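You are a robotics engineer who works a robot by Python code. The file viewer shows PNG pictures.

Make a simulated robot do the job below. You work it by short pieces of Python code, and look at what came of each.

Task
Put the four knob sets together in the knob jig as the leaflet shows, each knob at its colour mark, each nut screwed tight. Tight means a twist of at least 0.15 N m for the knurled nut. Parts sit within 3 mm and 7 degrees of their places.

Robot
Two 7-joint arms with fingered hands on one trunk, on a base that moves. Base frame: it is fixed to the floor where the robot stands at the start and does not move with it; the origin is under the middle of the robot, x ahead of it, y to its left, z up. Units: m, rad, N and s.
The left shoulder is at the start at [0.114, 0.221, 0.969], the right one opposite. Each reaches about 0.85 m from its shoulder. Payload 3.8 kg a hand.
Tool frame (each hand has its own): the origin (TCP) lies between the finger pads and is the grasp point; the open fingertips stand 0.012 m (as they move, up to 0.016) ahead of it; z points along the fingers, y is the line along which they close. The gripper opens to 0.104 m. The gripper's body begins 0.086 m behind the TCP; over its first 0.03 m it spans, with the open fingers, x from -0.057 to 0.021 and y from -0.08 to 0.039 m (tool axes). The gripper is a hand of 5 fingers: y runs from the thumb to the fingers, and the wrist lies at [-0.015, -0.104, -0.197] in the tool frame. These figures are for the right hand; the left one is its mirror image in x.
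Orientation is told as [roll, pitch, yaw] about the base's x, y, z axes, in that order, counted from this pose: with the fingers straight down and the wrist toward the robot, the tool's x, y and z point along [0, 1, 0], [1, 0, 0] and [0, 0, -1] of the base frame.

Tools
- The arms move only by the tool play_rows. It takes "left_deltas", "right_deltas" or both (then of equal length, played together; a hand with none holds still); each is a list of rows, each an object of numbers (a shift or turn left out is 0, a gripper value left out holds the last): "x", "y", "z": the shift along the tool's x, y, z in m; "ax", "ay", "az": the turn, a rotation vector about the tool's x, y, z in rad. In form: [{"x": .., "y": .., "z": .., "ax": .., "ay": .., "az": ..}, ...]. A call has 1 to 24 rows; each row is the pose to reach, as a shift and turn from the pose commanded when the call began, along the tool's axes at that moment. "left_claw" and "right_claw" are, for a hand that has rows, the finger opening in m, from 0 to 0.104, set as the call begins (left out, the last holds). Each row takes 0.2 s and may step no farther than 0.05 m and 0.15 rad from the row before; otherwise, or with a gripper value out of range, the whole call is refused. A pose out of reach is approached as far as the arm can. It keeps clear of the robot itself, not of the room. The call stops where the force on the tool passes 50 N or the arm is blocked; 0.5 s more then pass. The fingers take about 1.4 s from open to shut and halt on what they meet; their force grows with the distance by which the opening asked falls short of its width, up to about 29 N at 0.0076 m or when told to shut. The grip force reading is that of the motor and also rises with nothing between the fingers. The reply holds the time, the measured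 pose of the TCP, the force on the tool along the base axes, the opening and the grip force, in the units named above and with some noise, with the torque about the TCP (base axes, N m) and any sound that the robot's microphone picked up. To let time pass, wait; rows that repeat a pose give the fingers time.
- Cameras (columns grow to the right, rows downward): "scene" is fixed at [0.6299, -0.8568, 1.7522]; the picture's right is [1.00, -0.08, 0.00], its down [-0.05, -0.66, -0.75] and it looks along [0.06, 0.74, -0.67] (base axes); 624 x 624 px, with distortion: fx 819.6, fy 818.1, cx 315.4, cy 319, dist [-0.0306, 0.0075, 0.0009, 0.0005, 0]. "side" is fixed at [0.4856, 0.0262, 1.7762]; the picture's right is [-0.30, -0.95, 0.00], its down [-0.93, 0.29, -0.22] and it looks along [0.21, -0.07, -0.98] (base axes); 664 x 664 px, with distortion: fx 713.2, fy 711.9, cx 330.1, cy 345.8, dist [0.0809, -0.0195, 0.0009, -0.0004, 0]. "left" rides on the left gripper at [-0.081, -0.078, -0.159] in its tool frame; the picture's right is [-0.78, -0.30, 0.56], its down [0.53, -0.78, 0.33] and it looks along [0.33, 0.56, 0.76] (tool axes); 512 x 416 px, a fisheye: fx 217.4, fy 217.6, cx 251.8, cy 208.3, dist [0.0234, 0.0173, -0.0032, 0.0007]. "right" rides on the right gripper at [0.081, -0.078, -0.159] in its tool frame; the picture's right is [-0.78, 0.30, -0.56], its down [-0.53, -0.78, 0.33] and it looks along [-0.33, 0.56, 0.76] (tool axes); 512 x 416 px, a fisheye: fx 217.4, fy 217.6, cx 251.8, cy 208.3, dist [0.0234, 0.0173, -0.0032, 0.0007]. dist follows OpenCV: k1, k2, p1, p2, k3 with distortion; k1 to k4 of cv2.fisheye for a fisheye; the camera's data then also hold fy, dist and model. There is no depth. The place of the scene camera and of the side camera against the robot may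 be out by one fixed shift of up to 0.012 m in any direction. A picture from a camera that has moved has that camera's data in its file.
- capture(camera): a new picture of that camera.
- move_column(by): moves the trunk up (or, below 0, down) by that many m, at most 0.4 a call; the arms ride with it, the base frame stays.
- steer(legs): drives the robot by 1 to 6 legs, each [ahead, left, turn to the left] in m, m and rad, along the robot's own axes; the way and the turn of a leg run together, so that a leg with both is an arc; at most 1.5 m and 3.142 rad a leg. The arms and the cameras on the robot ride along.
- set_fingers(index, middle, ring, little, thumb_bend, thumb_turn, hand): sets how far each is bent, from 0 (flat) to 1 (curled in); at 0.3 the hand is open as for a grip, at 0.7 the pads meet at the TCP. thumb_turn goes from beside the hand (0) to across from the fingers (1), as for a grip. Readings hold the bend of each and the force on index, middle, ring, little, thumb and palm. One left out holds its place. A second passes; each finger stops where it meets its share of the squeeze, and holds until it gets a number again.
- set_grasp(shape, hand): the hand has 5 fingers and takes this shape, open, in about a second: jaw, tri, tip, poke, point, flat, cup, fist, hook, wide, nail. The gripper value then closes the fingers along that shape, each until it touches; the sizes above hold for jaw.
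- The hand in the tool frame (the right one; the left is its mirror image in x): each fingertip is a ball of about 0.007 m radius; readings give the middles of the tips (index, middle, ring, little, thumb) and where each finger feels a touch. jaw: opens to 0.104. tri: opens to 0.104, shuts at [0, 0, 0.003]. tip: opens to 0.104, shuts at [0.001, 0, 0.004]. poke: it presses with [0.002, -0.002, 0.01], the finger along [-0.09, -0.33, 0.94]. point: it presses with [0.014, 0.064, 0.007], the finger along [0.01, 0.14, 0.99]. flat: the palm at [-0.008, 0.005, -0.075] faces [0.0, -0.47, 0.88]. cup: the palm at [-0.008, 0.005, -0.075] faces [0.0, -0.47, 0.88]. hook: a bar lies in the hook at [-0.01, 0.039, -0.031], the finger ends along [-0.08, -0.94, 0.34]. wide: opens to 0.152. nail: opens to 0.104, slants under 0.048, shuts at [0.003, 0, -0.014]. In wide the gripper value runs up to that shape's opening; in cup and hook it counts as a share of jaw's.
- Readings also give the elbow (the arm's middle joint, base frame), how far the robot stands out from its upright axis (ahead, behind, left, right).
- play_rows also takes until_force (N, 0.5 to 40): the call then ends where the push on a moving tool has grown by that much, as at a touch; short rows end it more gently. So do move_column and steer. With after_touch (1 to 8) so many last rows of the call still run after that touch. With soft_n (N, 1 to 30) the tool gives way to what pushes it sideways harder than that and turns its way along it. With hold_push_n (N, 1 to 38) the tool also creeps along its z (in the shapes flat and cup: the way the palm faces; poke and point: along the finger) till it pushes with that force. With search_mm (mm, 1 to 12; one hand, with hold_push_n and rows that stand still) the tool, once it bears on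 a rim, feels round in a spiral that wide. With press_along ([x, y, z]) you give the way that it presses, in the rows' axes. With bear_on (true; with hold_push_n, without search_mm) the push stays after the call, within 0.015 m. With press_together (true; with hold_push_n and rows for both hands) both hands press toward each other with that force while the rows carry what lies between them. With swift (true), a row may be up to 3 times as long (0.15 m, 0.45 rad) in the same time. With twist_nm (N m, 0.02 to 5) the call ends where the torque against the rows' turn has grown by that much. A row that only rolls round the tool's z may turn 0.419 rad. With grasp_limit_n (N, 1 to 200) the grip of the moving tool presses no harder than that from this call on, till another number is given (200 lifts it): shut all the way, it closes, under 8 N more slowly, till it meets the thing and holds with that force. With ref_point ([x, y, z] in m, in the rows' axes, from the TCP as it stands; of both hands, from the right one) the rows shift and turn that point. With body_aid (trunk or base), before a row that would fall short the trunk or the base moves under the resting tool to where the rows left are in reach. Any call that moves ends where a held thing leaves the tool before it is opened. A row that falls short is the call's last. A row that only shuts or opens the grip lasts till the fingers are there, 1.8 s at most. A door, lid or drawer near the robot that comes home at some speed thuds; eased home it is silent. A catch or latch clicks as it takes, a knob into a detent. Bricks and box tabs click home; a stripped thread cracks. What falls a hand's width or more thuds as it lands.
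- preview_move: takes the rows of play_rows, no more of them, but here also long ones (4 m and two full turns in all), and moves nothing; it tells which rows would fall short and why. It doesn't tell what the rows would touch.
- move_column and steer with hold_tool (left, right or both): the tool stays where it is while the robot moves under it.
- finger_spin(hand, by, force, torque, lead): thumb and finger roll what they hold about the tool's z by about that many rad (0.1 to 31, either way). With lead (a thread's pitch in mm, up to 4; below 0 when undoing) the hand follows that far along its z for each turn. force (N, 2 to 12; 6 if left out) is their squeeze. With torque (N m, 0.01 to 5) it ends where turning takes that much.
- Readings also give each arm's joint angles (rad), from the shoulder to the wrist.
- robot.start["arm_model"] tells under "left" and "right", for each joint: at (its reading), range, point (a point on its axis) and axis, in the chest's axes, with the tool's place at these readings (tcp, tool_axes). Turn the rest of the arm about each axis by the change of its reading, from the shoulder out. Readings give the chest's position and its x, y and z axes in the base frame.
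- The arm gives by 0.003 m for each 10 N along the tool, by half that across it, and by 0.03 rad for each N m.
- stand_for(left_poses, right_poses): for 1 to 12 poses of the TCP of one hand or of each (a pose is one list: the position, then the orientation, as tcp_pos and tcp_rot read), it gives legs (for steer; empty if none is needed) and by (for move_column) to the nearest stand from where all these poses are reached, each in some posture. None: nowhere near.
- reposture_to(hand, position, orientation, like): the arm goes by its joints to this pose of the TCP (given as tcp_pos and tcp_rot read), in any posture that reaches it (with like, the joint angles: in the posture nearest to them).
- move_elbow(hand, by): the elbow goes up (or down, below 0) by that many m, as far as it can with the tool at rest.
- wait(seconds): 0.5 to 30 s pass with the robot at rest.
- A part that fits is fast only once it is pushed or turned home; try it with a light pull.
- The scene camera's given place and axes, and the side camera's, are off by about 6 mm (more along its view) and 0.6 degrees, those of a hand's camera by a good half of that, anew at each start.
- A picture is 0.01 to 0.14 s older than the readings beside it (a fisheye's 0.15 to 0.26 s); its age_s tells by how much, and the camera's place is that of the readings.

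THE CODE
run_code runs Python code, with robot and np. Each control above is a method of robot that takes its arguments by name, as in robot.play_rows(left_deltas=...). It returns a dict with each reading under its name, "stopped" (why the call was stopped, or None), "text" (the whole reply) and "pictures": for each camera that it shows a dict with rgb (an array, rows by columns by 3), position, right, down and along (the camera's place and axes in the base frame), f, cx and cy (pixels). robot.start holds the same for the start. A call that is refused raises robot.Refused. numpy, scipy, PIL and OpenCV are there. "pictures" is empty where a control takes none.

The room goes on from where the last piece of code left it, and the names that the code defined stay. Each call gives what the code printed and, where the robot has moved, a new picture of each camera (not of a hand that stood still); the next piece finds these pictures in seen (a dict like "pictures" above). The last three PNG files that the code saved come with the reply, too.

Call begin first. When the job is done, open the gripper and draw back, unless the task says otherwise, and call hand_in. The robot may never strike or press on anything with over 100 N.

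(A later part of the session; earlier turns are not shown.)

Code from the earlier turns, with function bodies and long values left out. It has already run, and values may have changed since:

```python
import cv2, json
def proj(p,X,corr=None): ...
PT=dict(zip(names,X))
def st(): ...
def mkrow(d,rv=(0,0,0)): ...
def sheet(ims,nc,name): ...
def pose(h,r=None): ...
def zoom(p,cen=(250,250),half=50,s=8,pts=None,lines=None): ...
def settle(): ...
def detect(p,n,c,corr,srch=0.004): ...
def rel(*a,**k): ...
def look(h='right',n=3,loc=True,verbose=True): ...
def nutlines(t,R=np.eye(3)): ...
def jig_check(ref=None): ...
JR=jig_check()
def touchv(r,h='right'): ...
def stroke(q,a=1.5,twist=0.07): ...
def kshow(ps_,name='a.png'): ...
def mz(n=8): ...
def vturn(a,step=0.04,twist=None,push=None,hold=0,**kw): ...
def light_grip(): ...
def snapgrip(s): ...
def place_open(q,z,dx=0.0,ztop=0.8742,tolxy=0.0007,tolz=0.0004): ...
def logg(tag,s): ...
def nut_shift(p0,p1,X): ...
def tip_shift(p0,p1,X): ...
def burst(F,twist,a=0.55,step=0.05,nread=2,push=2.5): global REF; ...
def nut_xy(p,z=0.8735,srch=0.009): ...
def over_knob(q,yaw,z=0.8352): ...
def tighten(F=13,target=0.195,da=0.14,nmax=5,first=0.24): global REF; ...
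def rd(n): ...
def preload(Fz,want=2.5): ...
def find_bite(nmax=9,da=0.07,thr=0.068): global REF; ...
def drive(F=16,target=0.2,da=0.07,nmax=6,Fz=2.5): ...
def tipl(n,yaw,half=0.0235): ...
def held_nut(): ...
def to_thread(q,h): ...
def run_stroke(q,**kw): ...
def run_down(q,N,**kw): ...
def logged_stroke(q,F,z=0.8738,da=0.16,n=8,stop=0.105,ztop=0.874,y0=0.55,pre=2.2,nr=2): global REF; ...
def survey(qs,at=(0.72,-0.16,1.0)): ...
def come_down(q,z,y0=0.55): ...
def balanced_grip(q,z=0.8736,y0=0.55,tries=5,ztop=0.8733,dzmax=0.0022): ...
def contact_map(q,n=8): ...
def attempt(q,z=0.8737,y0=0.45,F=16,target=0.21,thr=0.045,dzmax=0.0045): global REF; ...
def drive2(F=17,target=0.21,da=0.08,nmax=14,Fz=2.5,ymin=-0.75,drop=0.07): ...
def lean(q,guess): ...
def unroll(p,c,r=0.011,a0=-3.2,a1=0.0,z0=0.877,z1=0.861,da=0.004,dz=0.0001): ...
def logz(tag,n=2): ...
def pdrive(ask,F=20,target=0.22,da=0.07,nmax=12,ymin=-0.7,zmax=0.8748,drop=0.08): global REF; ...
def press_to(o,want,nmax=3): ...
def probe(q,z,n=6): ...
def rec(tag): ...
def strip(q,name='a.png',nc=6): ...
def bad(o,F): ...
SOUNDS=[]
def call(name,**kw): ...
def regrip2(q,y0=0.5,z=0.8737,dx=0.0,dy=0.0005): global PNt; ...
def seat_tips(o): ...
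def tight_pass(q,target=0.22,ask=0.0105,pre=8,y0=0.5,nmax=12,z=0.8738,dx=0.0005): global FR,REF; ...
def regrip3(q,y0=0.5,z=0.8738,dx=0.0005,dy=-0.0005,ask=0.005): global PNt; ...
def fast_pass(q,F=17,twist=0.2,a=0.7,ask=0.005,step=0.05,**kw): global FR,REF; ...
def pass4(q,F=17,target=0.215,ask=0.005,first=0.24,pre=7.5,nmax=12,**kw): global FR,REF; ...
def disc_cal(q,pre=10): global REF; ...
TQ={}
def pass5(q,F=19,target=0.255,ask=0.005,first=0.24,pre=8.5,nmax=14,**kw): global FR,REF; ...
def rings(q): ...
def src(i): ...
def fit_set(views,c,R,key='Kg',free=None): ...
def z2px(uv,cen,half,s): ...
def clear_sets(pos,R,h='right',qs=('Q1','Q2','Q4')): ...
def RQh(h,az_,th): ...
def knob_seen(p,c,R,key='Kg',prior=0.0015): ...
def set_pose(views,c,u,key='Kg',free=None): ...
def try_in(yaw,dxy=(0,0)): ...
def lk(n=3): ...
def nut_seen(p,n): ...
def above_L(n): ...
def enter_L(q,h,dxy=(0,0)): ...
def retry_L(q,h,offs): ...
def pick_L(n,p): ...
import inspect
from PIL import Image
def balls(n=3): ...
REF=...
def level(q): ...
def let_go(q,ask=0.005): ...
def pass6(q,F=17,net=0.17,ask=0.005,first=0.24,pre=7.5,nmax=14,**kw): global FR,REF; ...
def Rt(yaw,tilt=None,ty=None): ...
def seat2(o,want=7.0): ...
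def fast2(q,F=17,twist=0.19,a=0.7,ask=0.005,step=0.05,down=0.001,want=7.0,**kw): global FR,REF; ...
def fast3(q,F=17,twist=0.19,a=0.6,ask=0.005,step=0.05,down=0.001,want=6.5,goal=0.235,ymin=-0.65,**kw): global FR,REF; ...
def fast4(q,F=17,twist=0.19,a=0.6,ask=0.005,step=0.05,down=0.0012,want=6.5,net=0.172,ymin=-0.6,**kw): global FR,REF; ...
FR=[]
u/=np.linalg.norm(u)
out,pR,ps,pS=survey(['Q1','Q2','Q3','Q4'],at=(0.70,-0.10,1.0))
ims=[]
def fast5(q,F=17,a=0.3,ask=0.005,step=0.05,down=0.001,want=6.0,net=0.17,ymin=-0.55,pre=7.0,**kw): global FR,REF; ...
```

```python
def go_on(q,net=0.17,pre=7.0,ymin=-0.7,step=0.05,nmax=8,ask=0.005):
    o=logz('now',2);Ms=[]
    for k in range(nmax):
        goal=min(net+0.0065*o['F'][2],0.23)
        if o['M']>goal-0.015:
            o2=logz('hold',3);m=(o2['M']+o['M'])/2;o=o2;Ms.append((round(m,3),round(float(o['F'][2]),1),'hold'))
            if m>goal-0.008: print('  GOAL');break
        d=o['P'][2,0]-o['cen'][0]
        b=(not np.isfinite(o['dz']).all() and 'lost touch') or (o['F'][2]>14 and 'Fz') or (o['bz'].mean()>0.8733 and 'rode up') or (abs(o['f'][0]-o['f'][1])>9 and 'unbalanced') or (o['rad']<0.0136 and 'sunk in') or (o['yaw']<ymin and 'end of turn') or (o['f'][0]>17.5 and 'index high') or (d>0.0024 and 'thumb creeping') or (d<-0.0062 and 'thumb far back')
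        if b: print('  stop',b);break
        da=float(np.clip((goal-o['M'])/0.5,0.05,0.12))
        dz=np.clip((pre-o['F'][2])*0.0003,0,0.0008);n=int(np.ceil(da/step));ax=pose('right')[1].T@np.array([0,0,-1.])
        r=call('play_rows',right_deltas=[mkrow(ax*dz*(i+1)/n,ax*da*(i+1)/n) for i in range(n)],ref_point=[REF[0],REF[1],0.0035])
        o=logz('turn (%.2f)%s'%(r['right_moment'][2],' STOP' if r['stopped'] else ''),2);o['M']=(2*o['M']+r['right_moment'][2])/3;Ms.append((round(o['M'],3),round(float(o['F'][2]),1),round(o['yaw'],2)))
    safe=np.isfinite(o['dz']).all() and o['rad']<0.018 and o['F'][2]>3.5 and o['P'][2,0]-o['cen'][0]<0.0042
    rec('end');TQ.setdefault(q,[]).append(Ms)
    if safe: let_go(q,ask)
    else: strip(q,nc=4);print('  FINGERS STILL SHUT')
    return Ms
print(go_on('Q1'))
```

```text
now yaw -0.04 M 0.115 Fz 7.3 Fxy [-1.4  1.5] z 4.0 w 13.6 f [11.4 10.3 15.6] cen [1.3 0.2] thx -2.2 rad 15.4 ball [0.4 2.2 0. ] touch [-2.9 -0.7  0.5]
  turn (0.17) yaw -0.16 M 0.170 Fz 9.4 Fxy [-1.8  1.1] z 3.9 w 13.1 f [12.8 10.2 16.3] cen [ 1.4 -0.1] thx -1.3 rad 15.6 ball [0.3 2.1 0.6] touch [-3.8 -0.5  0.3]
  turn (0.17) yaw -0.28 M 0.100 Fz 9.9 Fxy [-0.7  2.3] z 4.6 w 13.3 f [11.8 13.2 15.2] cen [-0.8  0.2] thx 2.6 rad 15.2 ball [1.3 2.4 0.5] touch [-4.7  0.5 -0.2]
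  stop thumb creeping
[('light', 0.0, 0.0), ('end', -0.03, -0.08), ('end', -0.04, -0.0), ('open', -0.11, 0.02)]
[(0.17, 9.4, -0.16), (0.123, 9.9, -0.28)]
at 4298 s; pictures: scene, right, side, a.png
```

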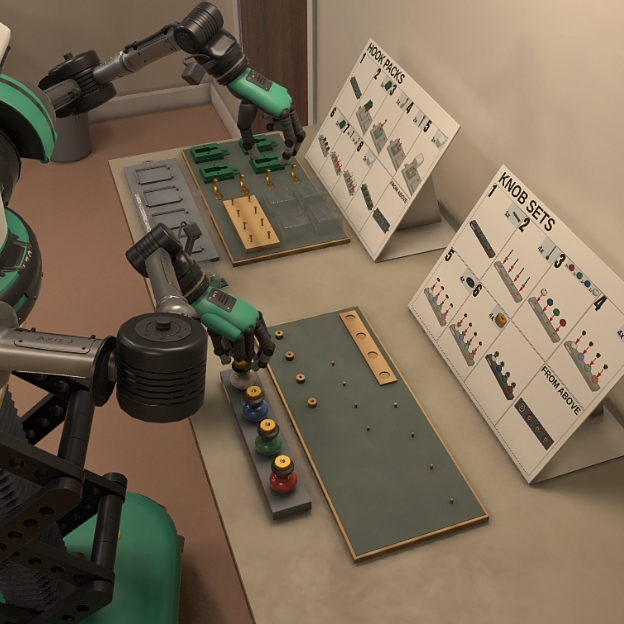

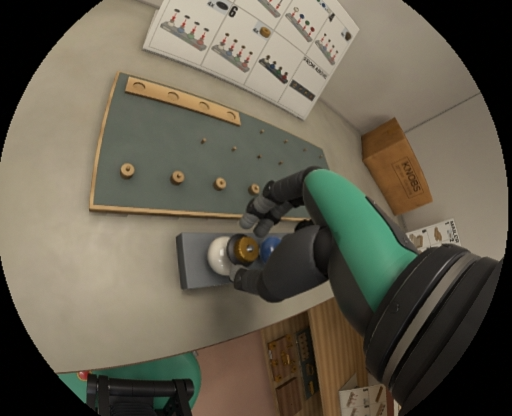

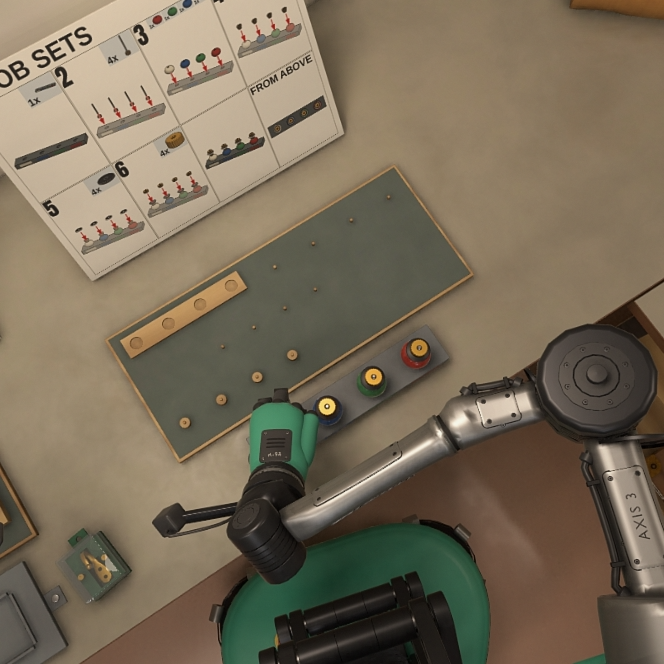

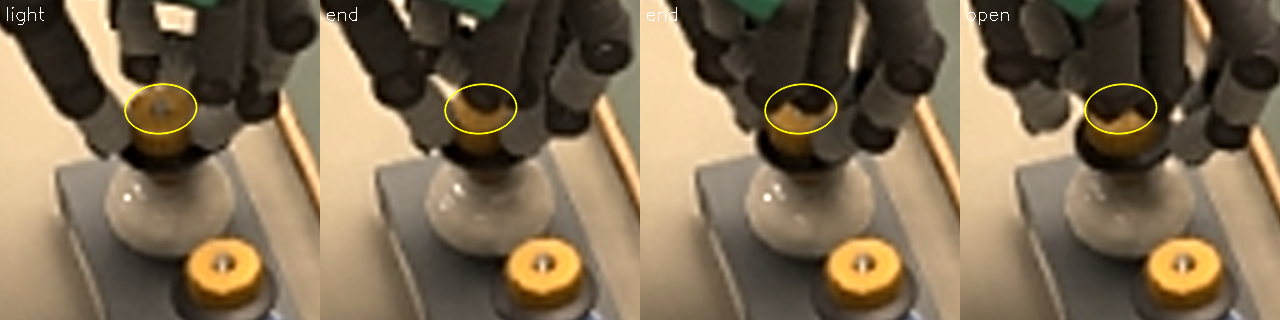

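```python
def pass8(q,F=17.5,a=0.22,ask=0.005,down=0.001,want=5.8,net=0.17,ymin=-0.72,pre=7.0,**kw):
    global REF,FR;REF=[-0.0003,0,0];FR=[]
    o=regrip3(q,ask=ask,**kw);rec('light')
    o,ok=seat2(o,want)
    if not ok or bad(o,20): print('no seat');let_go(q,ask);return None
    rel('right',[0,0,-down],n=3,right_claw=ask,grasp_limit_n=F);o=logz('squeeze',1)
    if bad(o,18) or o['rad']<0.0138: print('bad squeeze');let_go(q,ask);return None
    vturn(a,step=0.05)
    return go_on(q,net=net,pre=pre,ymin=ymin,ask=ask)
print(pass8('Q1',F=17.5,y0=0.12,dx=0.0005,dy=0.0006))
```

```text
err [ 0.1  0.4 -0.1] k 2 nut [-0.3  0.9] s 3.2
  light yaw 0.13 M 0.015 Fz 1.4 Fxy [0.2 0.1] z 5.2 w 12.7 f [3.1 1.1 4. ] cen [0.5 0.5] thx 0.4 rad 16.8 ball [0.8 2.7 0.3] touch [0.1 3.  0.9]
  seat yaw 0.13 M 0.015 Fz 4.0 Fxy [-0.1 -0.1] z 4.4 w 12.7 f [3.5 1.2 4.5] cen [0.5 0.5] thx 0.4 rad 16.8 ball [ 0.   1.9 -0.4] touch [-0.   2.2  0.3]
  seat yaw 0.13 M 0.005 Fz 4.7 Fxy [-0.1  0.2] z 4.2 w 12.8 f [4.  1.4 4.5] cen [0.5 0.6] thx -0.1 rad 16.7 ball [-0.2  1.7 -1. ] touch [-1.2  1.3 -0.3]
  seat yaw 0.13 M 0.010 Fz 6.8 Fxy [-0.7  0.9] z 3.7 w 13.0 f [4.4 3.2 4.8] cen [0.5 0.6] thx 0.0 rad 16.7 ball [-0.7  1.1 -0.5] touch [-2.5 -2.8 -0.5]
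  squeeze yaw 0.13 M 0.050 Fz 6.5 Fxy [-0.2  2.1] z 3.4 w 13.0 f [14.7  6.4 16.2] cen [0.4 2.6] thx 0.6 rad 15.2 ball [ 0.4  1.9 -0.2] touch [-4.4  0.2 -0.4]
  now yaw -0.09 M 0.100 Fz 6.7 Fxy [-0.1 -0.3] z 2.7 w 12.9 f [16.   6.4 18.4] cen [0.3 2.2] thx -1.1 rad 15.5 ball [-1.   1.2 -0.2] touch [-5.1  0.2 -0.5]
  stop unbalanced
[('light', 0.0, 0.0), ('end', 0.09, -0.1), ('open', -0.02, -0.02)]
[]
at 4324 s; pictures: scene, right, side, a.png
```

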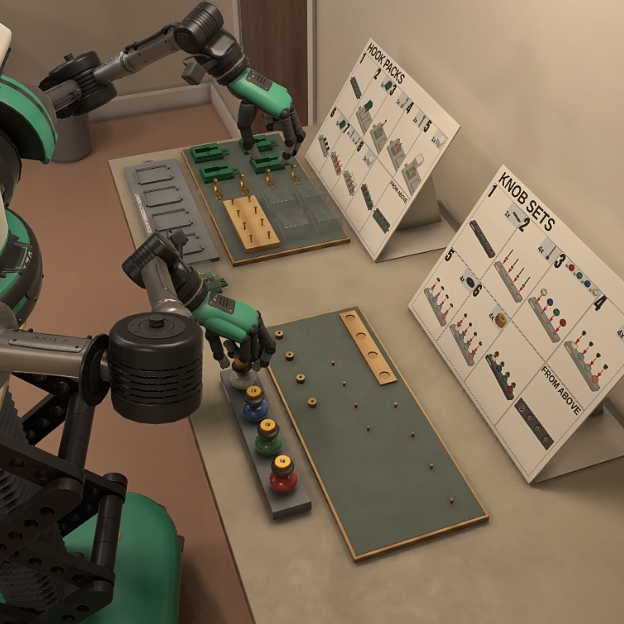

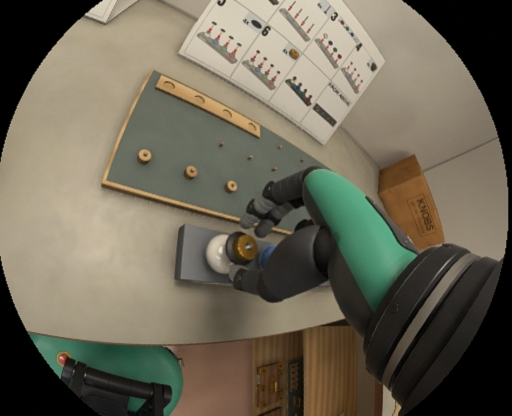

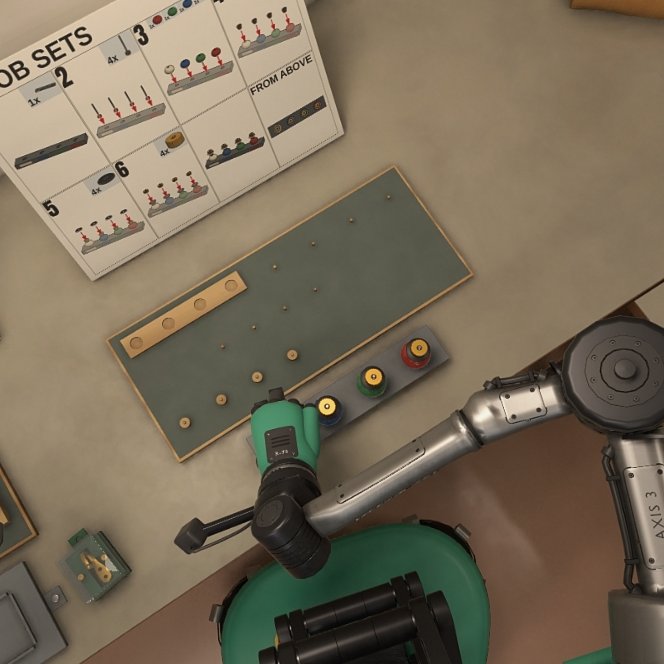

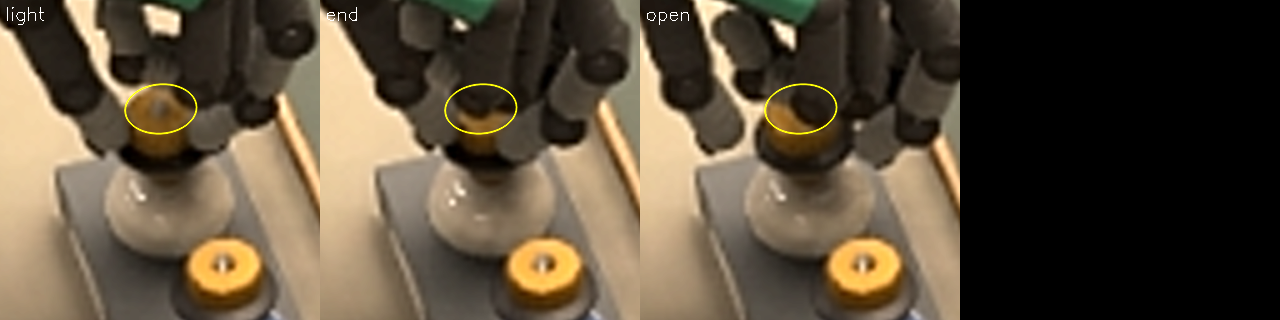

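```python
s_=inspect.getsource(go_on).replace("(abs(o['f'][0]-o['f'][1])>9 and 'unbalanced')","((o['f'][1]-o['f'][0]>9 or o['f'][0]-o['f'][1]>13) and 'unbalanced')").replace("o['f'][0]>17.5","o['f'][0]>20")
exec(s_)
print(pass8('Q1',F=17.5,y0=0.12,dx=0.0002,dy=0.0004))
```

```text
err [-0.2  0.1 -0.3] k 4 nut [-0.5  0.9] s 3.2
  light yaw 0.12 M -0.020 Fz 0.9 Fxy [-0.5  0.4] z 4.4 w 10.4 f [3.6 1.5 5. ] cen [ 0.1 -0.2] thx 0.4 rad 16.9 ball [-0.9  2.6 -0.5] touch [-0.7  1.8  0. ]
  seat yaw 0.12 M 0.005 Fz 2.8 Fxy [-0.4  0.7] z 4.2 w 10.8 f [4.6 1.8 5.7] cen [0.5 0.8] thx 0.4 rad 16.3 ball [-0.3  2.5  0.2] touch [-1.9  1.1 -0.4]
  seat yaw 0.12 M -0.010 Fz 5.2 Fxy [-1.3  0.4] z 3.9 w 11.1 f [5.3 2.8 6.2] cen [0.5 0.8] thx 0.4 rad 16.3 ball [-0.6  2.1 -0.1] touch [-3.1 -0.8 -1.9]
  seat yaw 0.12 M 0.010 Fz 5.6 Fxy [-0.7  0.1] z 3.8 w 11.2 f [5.4 3.4 6.4] cen [-0.1  0.7] thx 0.4 rad 16.2 ball [-1.2  2.  -0.2] touch [-3.4 -2.  -2.1]
  seat yaw 0.12 M 0.005 Fz 7.5 Fxy [-0.9  0.3] z 2.8 w 11.6 f [6.4 4.  7. ] cen [-0.1  0.7] thx 0.4 rad 16.2 ball [-2.2  1.  -1.2] touch [-4.2 -3.5 -3.1]
  squeeze yaw 0.12 M 0.010 Fz 7.2 Fxy [-0.4  0.4] z 2.8 w 9.9 f [15.6  8.9 19.4] cen [1.5 0.7] thx 0.2 rad 15.1 ball [-2.2  0.2 -1.3] touch [-3.9 -0.7 -1.6]
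  now yaw -0.10 M 0.075 Fz 7.7 Fxy [0.2 0.5] z 3.0 w 10.0 f [17.5  8.8 18.7] cen [0.8 0.6] thx 1.2 rad 15.4 ball [-2.2  0.7 -0.3] touch [-4.7  0.2 -1.9]
  turn (0.08) yaw -0.21 M 0.140 Fz 7.3 Fxy [0.8 0.1] z 3.3 w 10.5 f [17.5 10.2 18.8] cen [-0.5  0.8] thx 0.8 rad 15.5 ball [-1.3  1.5 -0.5] touch [-6.2  0.1 -1.5]
  turn (0.16) yaw -0.33 M 0.145 Fz 7.2 Fxy [1.4 0.9] z 2.7 w 10.4 f [14.5 13.9 18.5] cen [-0.4  0.9] thx 0.8 rad 15.5 ball [-1.9 -0.  -1.3] touch [-6.8 -1.3 -2. ]
  turn (0.19) yaw -0.45 M 0.205 Fz 7.4 Fxy [2.9 1.1] z 3.5 w 10.1 f [14.6 16.4 18.4] cen [-0.1  0.5] thx -0.3 rad 16.1 ball [-0.6  0.7 -0.4] touch [-7.2 -1.4 -0.7]
  turn (0.24) yaw -0.50 M 0.210 Fz 7.3 Fxy [3.2 0.9] z 3.5 w 10.1 f [14.6 17.2 18. ] cen [-0.1  0.7] thx -0.1 rad 15.9 ball [-0.4  0.8 -0.5] touch [-7.  -1.3 -1.5]
  hold yaw -0.50 M 0.203 Fz 6.8 Fxy [2.7 1. ] z 3.5 w 10.1 f [14.7 15.7 17.9] cen [-0.1  0.7] thx 0.7 rad 15.9 ball [-0.4  0.8 -0.4] touch [-7.1 -1.7 -1.2]
  GOAL
[('light', 0.0, 0.0), ('end', -0.11, -0.01), ('open', -0.15, 0.02)]
[(0.12, 7.3, -0.21), (0.15, 7.2, -0.33), (0.2, 7.4, -0.45), (0.22, 7.3, -0.5), (0.212, 6.8, 'hold')]
at 4361 s; pictures: scene, right, side, a.png
```

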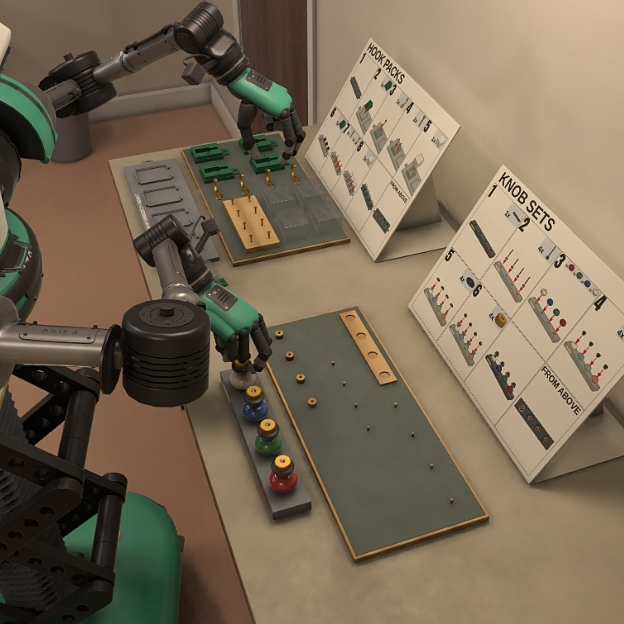

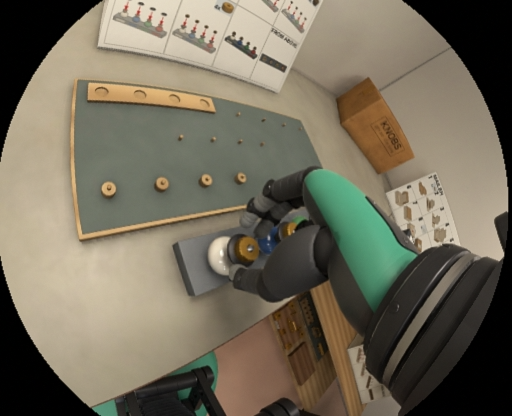

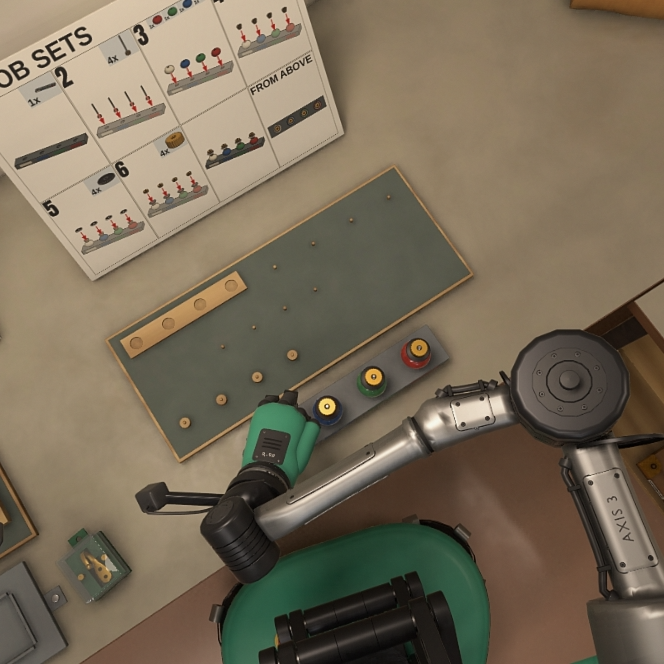

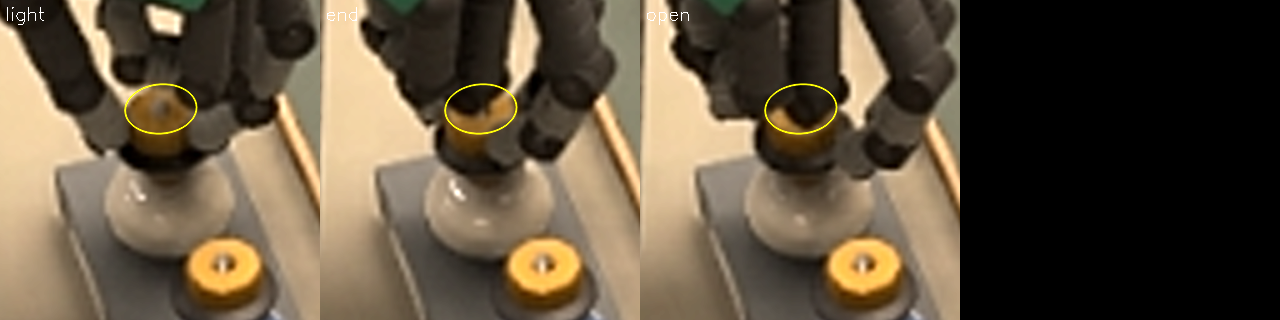

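```python
LOG=[]
def logz(tag,n=2):
    T=[];P=[];f=[];M=[];F=[];Z=[];W=[]
    for i in range(n):
        s=settle();t=touchv(s);T.append(t if t is not None else np.full((6,3),np.nan));P.append(s['right_fingertips']);f.append(s['right_finger forces']);M.append(s['right_moment'][2]);F.append(s['right_force']);Z.append(s['right_tcp_pos'][2]);W.append(s['right_width'])
    T=np.mean([t[:5] for t in T],0)[[0,1,4]];P=np.mean(P,0)[[0,1,4]];f=np.mean(f,0)[[0,1,4]];F=np.mean(F,0);tp,R=pose('right')
    A=2*(P[1:,:2]-P[0,:2]);cen=np.linalg.solve(A,(P[1:,:2]**2).sum(1)-(P[0,:2]**2).sum());z=np.mean(Z)
    o=dict(M=float(np.mean(M)),F=F,f=f,cen=cen,P=P,T=T,dz=(T-P)[:,2],bz=z+P@R[2],tzw=z+T@R[2],w=float(np.mean(W)),yaw=float(np.arctan2(R[1,1],R[0,1])),rad=float(np.linalg.norm(P[0,:2]-cen)),z=z,Ft=R.T@F,tag=tag)
    o['tr']=np.linalg.norm(T[:,:2]-cen,axis=1);LOG.append(o)
    print('  %s yaw %.2f M %.3f Fz %.1f Fxy %s f %s cen %s thx %.1f rad %.1f ball %s tz %s tr %s'%(tag,o['yaw'],o['M'],F[2],np.round(o['Ft'][:2],1),np.round(f,1),np.round(cen*1e3,1),P[2,0]*1e3,o['rad']*1e3,np.round(o['bz']*1e3-870,1),np.round(o['tzw']*1e3-870,1),np.round(o['tr']*1e3,1)))
    return o
TILT,TY=0.056,0.035
REF=[-0.0003,0,0];FR=[]
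o=regrip3('Q1',y0=0.05,dx=0.0004,dy=0.0004);rec('light');o,ok=seat2(o,4.0)
rel('right',[0,0,-0.0008],n=3,right_claw=0.005,grasp_limit_n=18);o=logz('squeeze',4)
print(np.round(o['T']*1e3,1).tolist(),np.round(o['P']*1e3,1).tolist())
```

```text
  err [ 0.2 -0.3 -0. ] k 2 nut [-0.6  0.7] s 3.6
  light yaw 0.05 M 0.010 Fz 0.8 Fxy [0.3 0.2] f [2.2 3.5 4.8] cen [-0.4  0.4] thx -0.6 rad 16.2 ball [0.8 1.3 0.9] tz [ 1.  -2.4 -0.4] tr [12.1 11.3 11.5]
  seat yaw 0.05 M 0.000 Fz 2.6 Fxy [-0.7  0.3] f [2.6 4.4 4.7] cen [-0.4  0.4] thx -0.6 rad 16.2 ball [0.7 1.2 0.8] tz [ 0.5 -2.8 -0.3] tr [12.3 12.4 11.5]
  seat yaw 0.05 M -0.005 Fz 3.6 Fxy [-0.9  0.1] f [2.6 4.7 5. ] cen [-0.4  0.4] thx -0.6 rad 16.2 ball [0.6 1.1 0.7] tz [ 0.8 -2.7 -0.2] tr [12.7 11.5 11.8]
  seat yaw 0.05 M 0.025 Fz 5.5 Fxy [-0.8  1.1] f [2.7 6.2 5.2] cen [-0.2  0.3] thx -0.6 rad 16.2 ball [0.4 2.2 0.5] tz [ 0.7 -3.9 -0.7] tr [12.5 11.8 11.6]
  squeeze yaw 0.05 M 0.042 Fz 7.3 Fxy [-1.6  0.2] f [10.  14.4 19.6] cen [1.  1.9] thx -0.7 rad 15.1 ball [0.2 2.4 0.2] tz [ 0.1 -1.4 -0.4] tr [10.8 11.5 11.5]
[[6.8, 11.0, 4.3], [-6.3, 10.8, 6.2], [0.4, -9.6, 3.7]] [[9.9, 14.1, 4.2], [-9.3, 12.9, 2.7], [-0.7, -13.1, 3.0]]
at 4382 s; pictures: scene, right, side
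```

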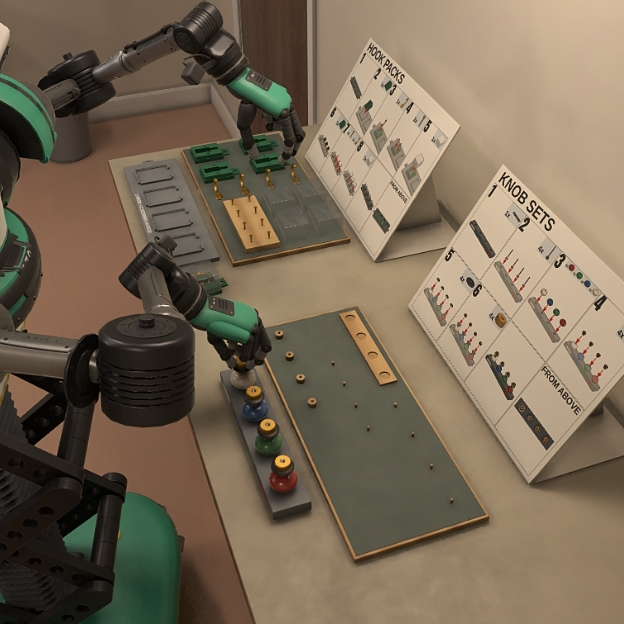

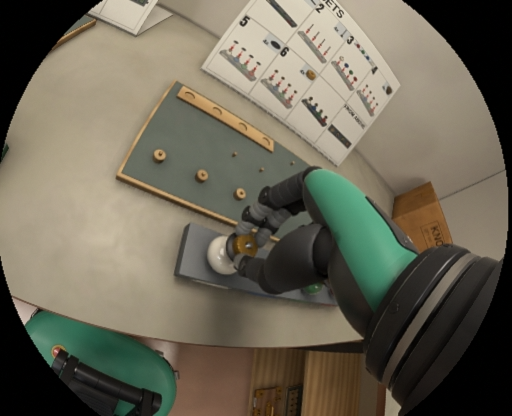

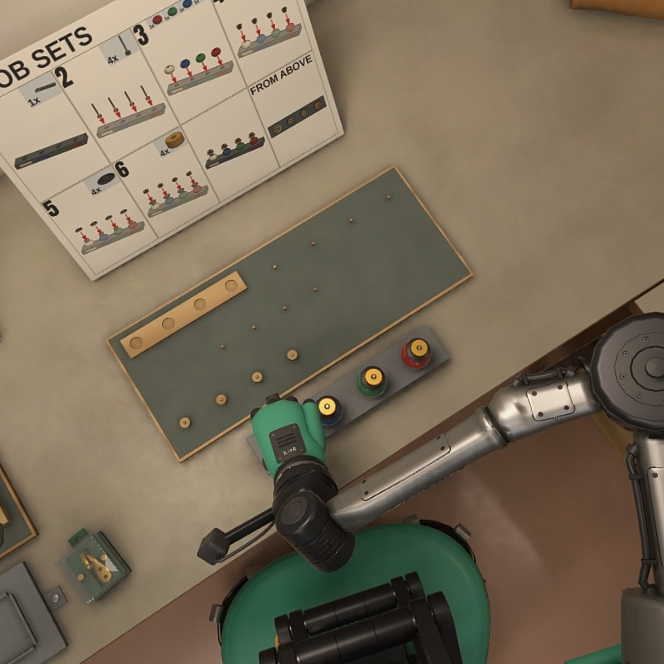

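```python
vturn(0.2,step=0.05)
print(go_on('Q1',net=0.178,pre=6.5,ymin=-0.75))
```

```text
now yaw -0.15 M 0.105 Fz 8.0 Fxy [-1.6  0.3] f [11.3 14.2 19.8] cen [1. 1.] thx -0.8 rad 15.2 ball [0.7 1.3 0.4] tz [ 0.3 -2.8  0.2] tr [10.7 11.4 10.5]
  turn (0.08) yaw -0.27 M 0.085 Fz 7.7 Fxy [0.7 0.5] f [11.1 16.6 17.8] cen [0.1 0.8] thx 2.2 rad 14.8 ball [1.5 1.4 0.5] tz [-0.2 -2.  -0.4] tr [10.8 11.2 10.2]
  turn (0.08) yaw -0.38 M 0.070 Fz 7.4 Fxy [0.5 0.4] f [12.6 18.8 18.6] cen [-2.2  1.1] thx -1.6 rad 15.5 ball [-0.1  1.3  1.3] tz [-0.  -2.3  0.8] tr [12.4 10.4 10.2]
  turn (0.13) yaw -0.50 M 0.125 Fz 7.3 Fxy [0.  0.8] f [13.5 18.5 19.5] cen [-1.7  1.6] thx -2.1 rad 15.4 ball [1.3 1.3 0.5] tz [ 0.8 -2.   0.6] tr [10.8 10.8 10.7]
  turn (0.17) yaw -0.62 M 0.135 Fz 8.9 Fxy [ 1.8 -0.2] f [20.9 10.7 20.8] cen [-1.1  1. ] thx -0.1 rad 15.0 ball [1.4 1.6 0.2] tz [-1.2  0.1 -0. ] tr [11.7 11.8 10. ]
  stop index high
[('light', 0.0, 0.0), ('end', -0.06, 0.1), ('open', -0.1, 0.04)]
[(0.083, 7.7, -0.27), (0.073, 7.4, -0.38), (0.127, 7.3, -0.5), (0.147, 8.9, -0.62)]
at 4397 s; pictures: scene, right, side, a.png
```

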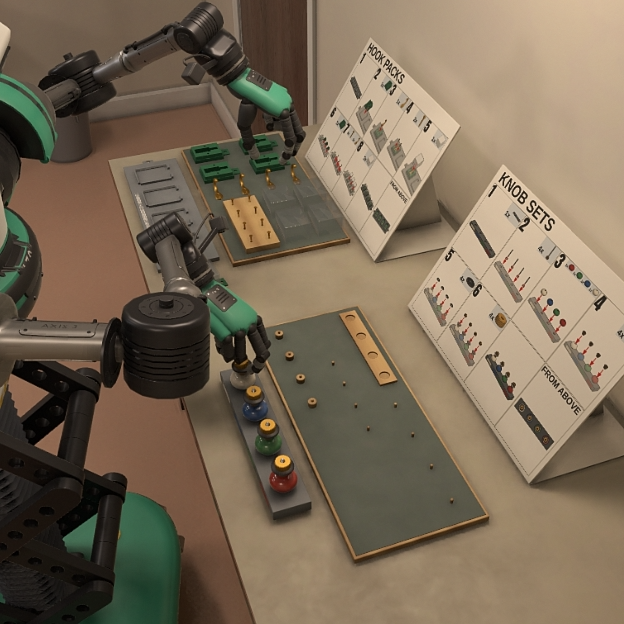

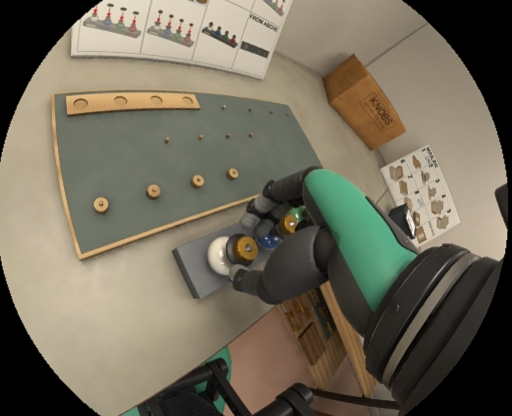

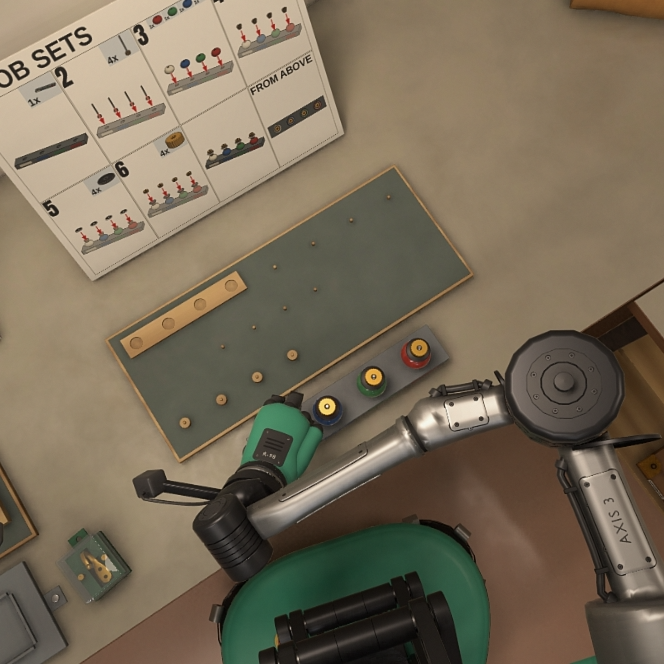

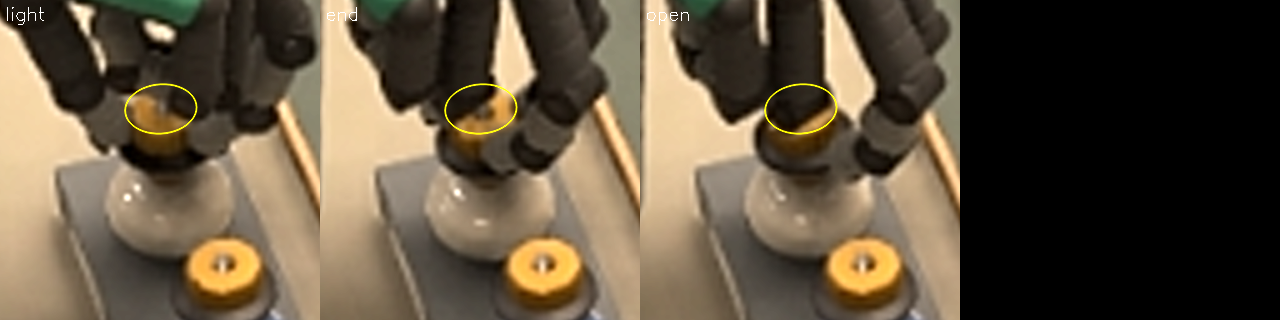

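```python
for o in LOG:
    D=(o['T']-o['P'])*1e3;U=(o['cen']-o['P'][:,:2]);U/=np.linalg.norm(U,axis=1)[:,None]
    inw=(D[:,:2]*U).sum(1);tan=D[:,0]*U[:,1]-D[:,1]*U[:,0]
    print(o['tag'][:6].ljust(6),'M %.2f'%o['M'],'f',np.round(o['f'],1),'inward',np.round(inw,1),'tang',np.round(tan,1),'down',np.round(D[:,2],1),'P',np.round(o['P'][:,:2]*1e3,1).tolist())
print(st()['text'][-900:])
```

```text
light  M 0.01 f [2.2 3.5 4.8] inward [4.2 5.  4.8] tang [-2.  -0.9  1.3] down [-0.5  3.4  1.6] P [[7.8, 14.4], [-9.1, 14.1], [-0.6, -15.8]]
seat   M 0.00 f [2.6 4.4 4.7] inward [3.9 3.9 4.8] tang [-1.3 -1.2  1.8] down [-0.   3.8  1.3] P [[7.8, 14.4], [-9.1, 14.1], [-0.6, -15.8]]
seat   M -0.01 f [2.6 4.7 5. ] inward [3.7 4.7 4.6] tang [-1.7 -0.8  1.6] down [-0.4  3.5  1.2] P [[7.8, 14.4], [-9.1, 14.1], [-0.6, -15.8]]
seat   M 0.03 f [2.7 6.2 5.2] inward [3.8 4.3 4.8] tang [-1.7 -0.8  1.9] down [-0.6  5.9  1.4] P [[7.8, 14.4], [-9.1, 13.8], [-0.6, -15.8]]
squeez M 0.04 f [10.  14.4 19.6] inward [4.3 3.6 3.7] tang [ 0.7 -0.7  0.7] down [0.1 3.5 0.7] P [[9.9, 14.1], [-9.3, 12.9], [-0.7, -13.1]]
now    M 0.11 f [11.3 14.2 19.8] inward [4.5 3.7 4.7] tang [-0.4 -0.5  0.3] down [0.3 3.8 0.4] P [[9.3, 13.7], [-8.6, 12.7], [-0.8, -14.1]]
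turn ( M 0.08 f [11.1 16.6 17.8] inward [4.  3.6 4.6] tang [ 0.8 -0.5 -0.3] down [1.7 3.2 1.2] P [[8.9, 12.7], [-8.6, 12.7], [2.2, -13.9]]
turn ( M 0.07 f [12.6 18.8 18.6] inward [3.3 5.2 5.4] tang [ 1.5 -1.4  0.9] down [-0.1  3.3  0.7] P [[8.9, 12.0], [-9.2, 15.0], [-1.6, -14.4]]
turn ( M 0.13 f [13.5 18.5 19.5] inward [4.6 4.7 4.8] tang [-0.2 -1.4  1.1] down [0.4 3.  0.1] P [[9.6, 12.1], [-9.6, 14.9], [-2.1, -13.8]]
turn ( M 0.15 f [20.9 10.7 20.8] inward [3.4 3.2 5. ] tang [ 0.6 -0.6  0.4] down [2.6 1.4 0.5] P [[9.6, 11.5], [-8.5, 14.0], [-0.1, -14.0]]
ow: [0.3141, 0.5429, 1.1176]
right_tcp_pos: [0.5806, 0.0652, 0.874]
right_tcp_rot: [-0.037, -0.052, -0.623]
right_force: [0.0, -0.3, -0.8]
right_mean force: [-0.06, 0.09, 0.26]
right_moment: [-0.02, -0.02, -0.01]
right_width: 0.0349
right_finger_force: 0.1
right_shape: tri
right_bend: [0.57, 0.57, 0.95, 0.96, 0.56, 1.0]
right_finger forces: [0.0, 0.1, 0.1, 0.0, 0.0, 0.0]
right_fingertips: [[0.0088, 0.0229, 0.0041], [-0.0077, 0.0243, 0.0041], [-0.025, -0.0069, -0.0561], [-0.0372, -0.0078, -0.0617], [0.0, -0.025, 0.0032]]
right_joint angles: [1.639, 0.157, -1.831, 1.904, -2.159, 1.873, -0.775]
right_elbow: [0.5142, -0.1916, 1.1451]
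trunk travel left (down, up): [-0.246, 0.21]
robot x, y, heading: [0.1809, 0.0508, -0.005]
stands out: [0.521, 0.356, 0.573, 0.341]
chest position: [0.1852, 0.0469, 1.1755]
chest axes: [[0.9931, -0.003, -0.1169], [0.003, 1.0, -0.0001], [0.1169, -0.0002, 0.9931]]
at 4397 s; pictures: none, as the robot has not moved
```

```python
def go_on(q,net=0.19,pre=7.0,ymin=-0.8,step=0.05,nmax=10,ask=0.005,cap=0.24):
    o=logz('now',1);Ms=[]
    for k in range(nmax):
        goal=min(net+0.0065*o['F'][2],cap)
        if o['M']>goal-0.012:
            o2=logz('hold',3);m=(o2['M']+o['M'])/2;o=o2;Ms.append((round(m,3),round(float(o['F'][2]),1),'hold'))
            if m>goal-0.008: print('  GOAL');break
        d=o['P'][2,0]-o['cen'][0]
        b=(not np.isfinite(o['dz']).all() and 'lost touch') or (o['F'][2]>14 and 'Fz') or (o['bz'].mean()>0.8733 and 'rode up') or ((o['f'][1]-o['f'][0]>9 or o['f'][0]-o['f'][1]>14) and 'unbalanced') or (o['rad']<0.0136 and 'sunk in') or (o['yaw']<ymin and 'end of turn') or (o['f'][0]>22.5 and 'index high') or (d>0.0027 and 'thumb creeping') or (d<-0.0062 and 'thumb far back')
        if b: print('  stop',b);break
        da=float(np.clip((goal-o['M'])/0.5,0.05,0.12))
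        dz=np.clip((pre-o['F'][2])*0.0003,0,0.0008);n=int(np.ceil(da/step));ax=pose('right')[1].T@np.array([0,0,-1.])
        r=call('play_rows',right_deltas=[mkrow(ax*dz*(i+1)/n,ax*da*(i+1)/n) for i in range(n)],ref_point=[REF[0],REF[1],0.0035])
        o=logz('turn (%.2f)%s'%(r['right_moment'][2],' STOP' if r['stopped'] else ''),2);o['M']=(2*o['M']+r['right_moment'][2])/3;Ms.append((round(o['M'],3),round(float(o['F'][2]),1),round(o['yaw'],2)))
    safe=np.isfinite(o['dz']).all() and o['rad']<0.018 and o['F'][2]>3.5 and o['P'][2,0]-o['cen'][0]<0.0045
    rec('end');TQ.setdefault(q,[]).append(Ms)
    if safe: let_go(q,ask)
    else: strip(q,nc=4);print('  FINGERS STILL SHUT')
    return Ms
TILT,TY=0.052,0.068
print(pass8('Q1',F=18,y0=0.1,dx=0.0003,dy=0.0004,net=0.19,ymin=-0.8))
```

```text
  err [-0.1 -0.2 -0.3] k 9 nut [-0.5  1. ] s 3.3
  light yaw 0.10 M 0.005 Fz 0.3 Fxy [0.1 0.9] f [1.3 2.  2.9] cen [-0.1 -0.4] thx -0.5 rad 16.4 ball [1.2 2.7 1.2] tz [1.3 1.9 1.4] tr [10.2 10.9 10.3]
  seat yaw 0.11 M 0.005 Fz 1.7 Fxy [-0.2  0.4] f [2.3 2.2 3.4] cen [-1.2 -0.8] thx -0.5 rad 16.1 ball [0.4 2.1 0.6] tz [-0.5  0.9  1. ] tr [11.9 11.2 10.3]
  seat yaw 0.10 M 0.010 Fz 5.5 Fxy [0.8 1.5] f [3.4 3.7 3.7] cen [-1.2 -0.8] thx -0.5 rad 16.1 ball [-0.2  1.4  0.1] tz [-2.1 -2.1 -0.9] tr [12.5 11.4 10. ]
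  seat yaw 0.10 M 0.030 Fz 4.9 Fxy [0.  0.8] f [3.6 3.7 3.8] cen [-1.2 -0.8] thx -0.5 rad 16.1 ball [-0.2  1.4  0.1] tz [-2.4 -2.1 -0.4] tr [12.9 11.5 10.6]
  seat yaw 0.10 M 0.010 Fz 7.7 Fxy [0.2 1.3] f [4.  5.  3.8] cen [-1.3 -0.8] thx -0.5 rad 16.1 ball [-0.4  2.  -0.2] tz [-3.3 -3.4 -0.6] tr [12.6 11.8 10.2]
  squeeze yaw 0.10 M 0.010 Fz 8.6 Fxy [-1.4  1.4] f [11.  11.1 17.2] cen [-0.9  0.2] thx -0.7 rad 15.4 ball [-0.1  1.4  0. ] tz [-4.   0.5  0.9] tr [13.3 11.1 10.3]
  now yaw -0.11 M 0.180 Fz 8.3 Fxy [2.4 2.4] f [15.  11.6 17.1] cen [-2.7  0.4] thx -2.1 rad 15.6 ball [0.6 2.2 1.3] tz [-3.3  0.3  0.3] tr [14.   9.5 10.3]
  turn (0.17) yaw -0.23 M 0.185 Fz 9.0 Fxy [0.5 2. ] f [15.1 11.8 17.2] cen [-2.7  0.4] thx -2.1 rad 15.6 ball [0.7 2.3 1.3] tz [-2.9 -0.6  1.4] tr [13.9 10.9 10.2]
  turn (0.20) yaw -0.35 M 0.195 Fz 7.0 Fxy [1.1 2.1] f [15.  11.3 16.9] cen [-2.7  0.7] thx -0.8 rad 15.3 ball [1.  2.6 1.8] tz [-1.8 -0.5  0.7] tr [12.8  9.6 12. ]
  turn (0.22) yaw -0.43 M 0.225 Fz 9.2 Fxy [0.4 3. ] f [15.4 12.4 17.2] cen [-2.  -0.8] thx -0.2 rad 16.1 ball [0.9 2.2 1.3] tz [-3.  -0.7  0.2] tr [13.8 11.2 10.4]
  turn (0.16) yaw -0.48 M 0.210 Fz 8.9 Fxy [-0.1  2.6] f [16.9 11.4 17.8] cen [-1.  -0.4] thx -0.7 rad 15.5 ball [0.6 1.5 0.4] tz [-4.7  0.6  0.3] tr [13.6 10.9 10.5]
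  turn (0.19) yaw -0.57 M 0.140 Fz 6.7 Fxy [4.5 3.5] f [15.  12.6 15.2] cen [-1.5 -0.2] thx 3.8 rad 14.7 ball [1.6 2.8 1.7] tz [-3.8  1.8  0.4] tr [12.9 10.  10.7]
  stop thumb creeping
[('light', 0.0, 0.0), ('end', -0.07, 0.03)]
  FINGERS STILL SHUT
[(0.18, 9.0, -0.23), (0.197, 7.0, -0.35), (0.223, 9.2, -0.43), (0.193, 8.9, -0.48), (0.157, 6.7, -0.57)]
at 4432 s; pictures: scene, right, side, a.png
```

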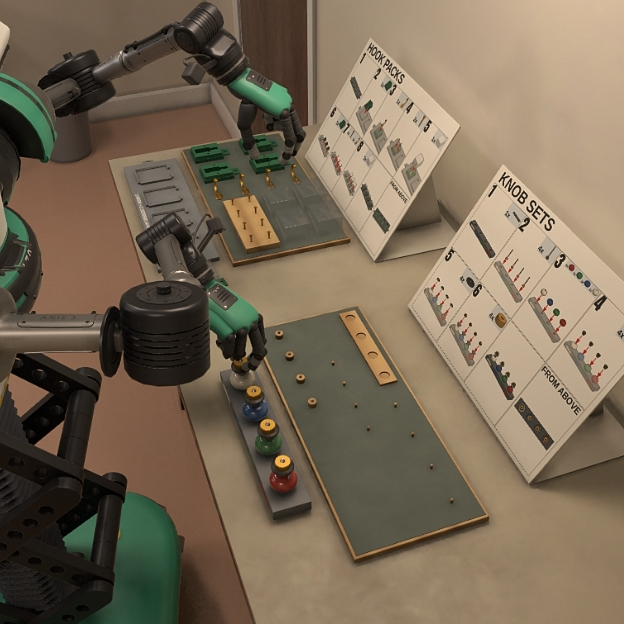

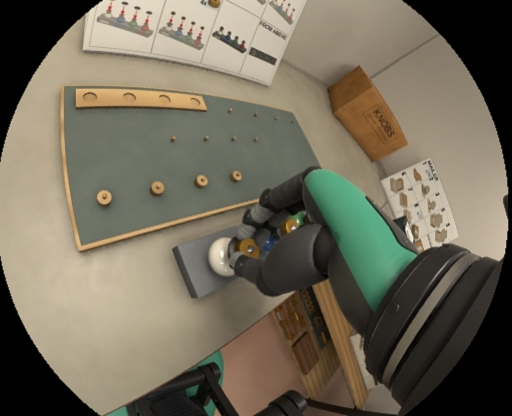

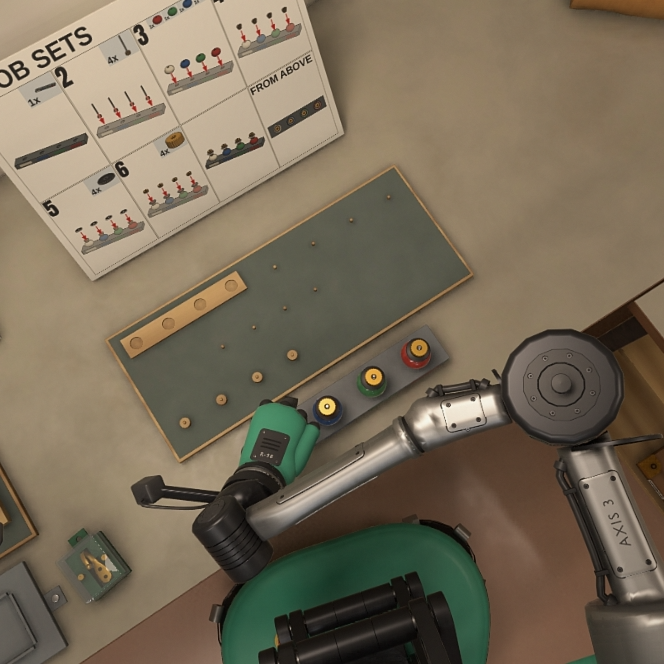

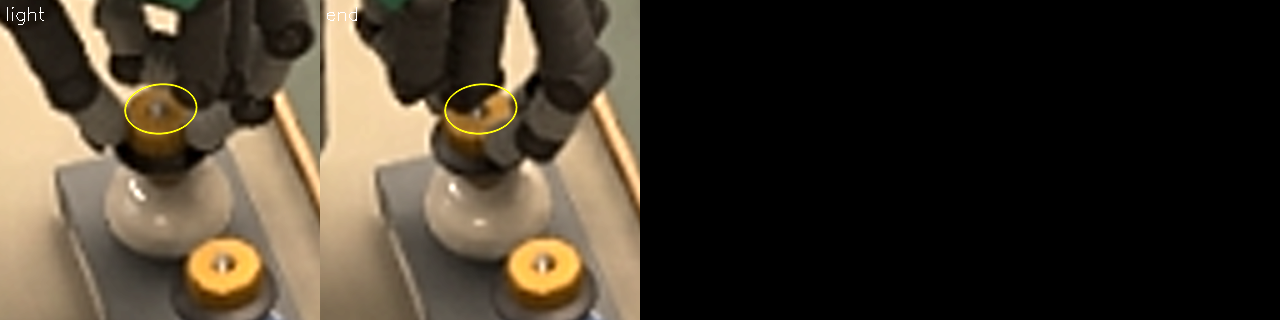

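```python
def knurl(p,q,ztop=0.8736,c=None):
    if c is None:
        c,par,s=detect(p,'N',np.r_[PT[q][:2],ztop],p['corr'],0.003)
    A=np.arange(0,2*np.pi,0.02);rows=[]
    g=p['f32'].astype(np.float32);g=g[...,0]+g[...,1]
    prof=[(0.008+0.00025*i,0) for i in range(11)]+[(0.0106,-0.0005*i) for i in range(1,18)]
    for r_,dz in prof:
        X=np.c_[c[0]+r_*np.cos(A),c[1]+r_*np.sin(A),np.full(len(A),ztop+dz)]
        uv=np.array(proj(p,X,p['corr'])).reshape(-1,2).astype(np.float32)
        rows.append(cv2.remap(g,uv[None,:,0],uv[None,:,1],cv2.INTER_CUBIC)[0])
    return A,np.array(rows),c
pg=look(n=6,verbose=False)
let_go('Q1');po=look(n=6,verbose=False)
from scipy.ndimage import gaussian_filter1d as gf1
ims=[]
for p in (pg,po):
    A,U,c=knurl(p,'Q1');H=U-gf1(U,7,axis=1,mode='wrap');print(np.round((c[:2]-PT['Q1'][:2])*1e3,1))
    ims.append(np.vstack([np.clip(U/U.max()*255,0,255),np.clip(128+H/H.std()*40,0,255)]))
    for name,sl in (('rim',slice(7,13)),('side',slice(14,24))):
        y=H[sl].mean(0);amp=[(abs((y*np.exp(1j*N*A)).sum()),N) for N in range(12,45)];print(name,[(N,int(a)) for a,N in sorted(amp)[::-1][:4]])
Image.fromarray(cv2.resize(np.vstack(ims).astype(np.uint8),None,fx=6,fy=7,interpolation=cv2.INTER_CUBIC)).save('b.png')
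```

```text
[('light', 0.0, 0.0), ('end', -0.07, 0.03), ('open', -0.07, 0.03)]
[-1.6 -0.4]
rim [(12, 736), (13, 730), (15, 674), (14, 525)]
side [(21, 350), (17, 299), (13, 290), (15, 286)]
[-0.4 -0.4]
rim [(24, 447), (23, 438), (14, 388), (16, 342)]
side [(17, 95), (18, 87), (14, 84), (20, 65)]
at 4438 s; pictures: scene, right, side, a.png, b.png
```

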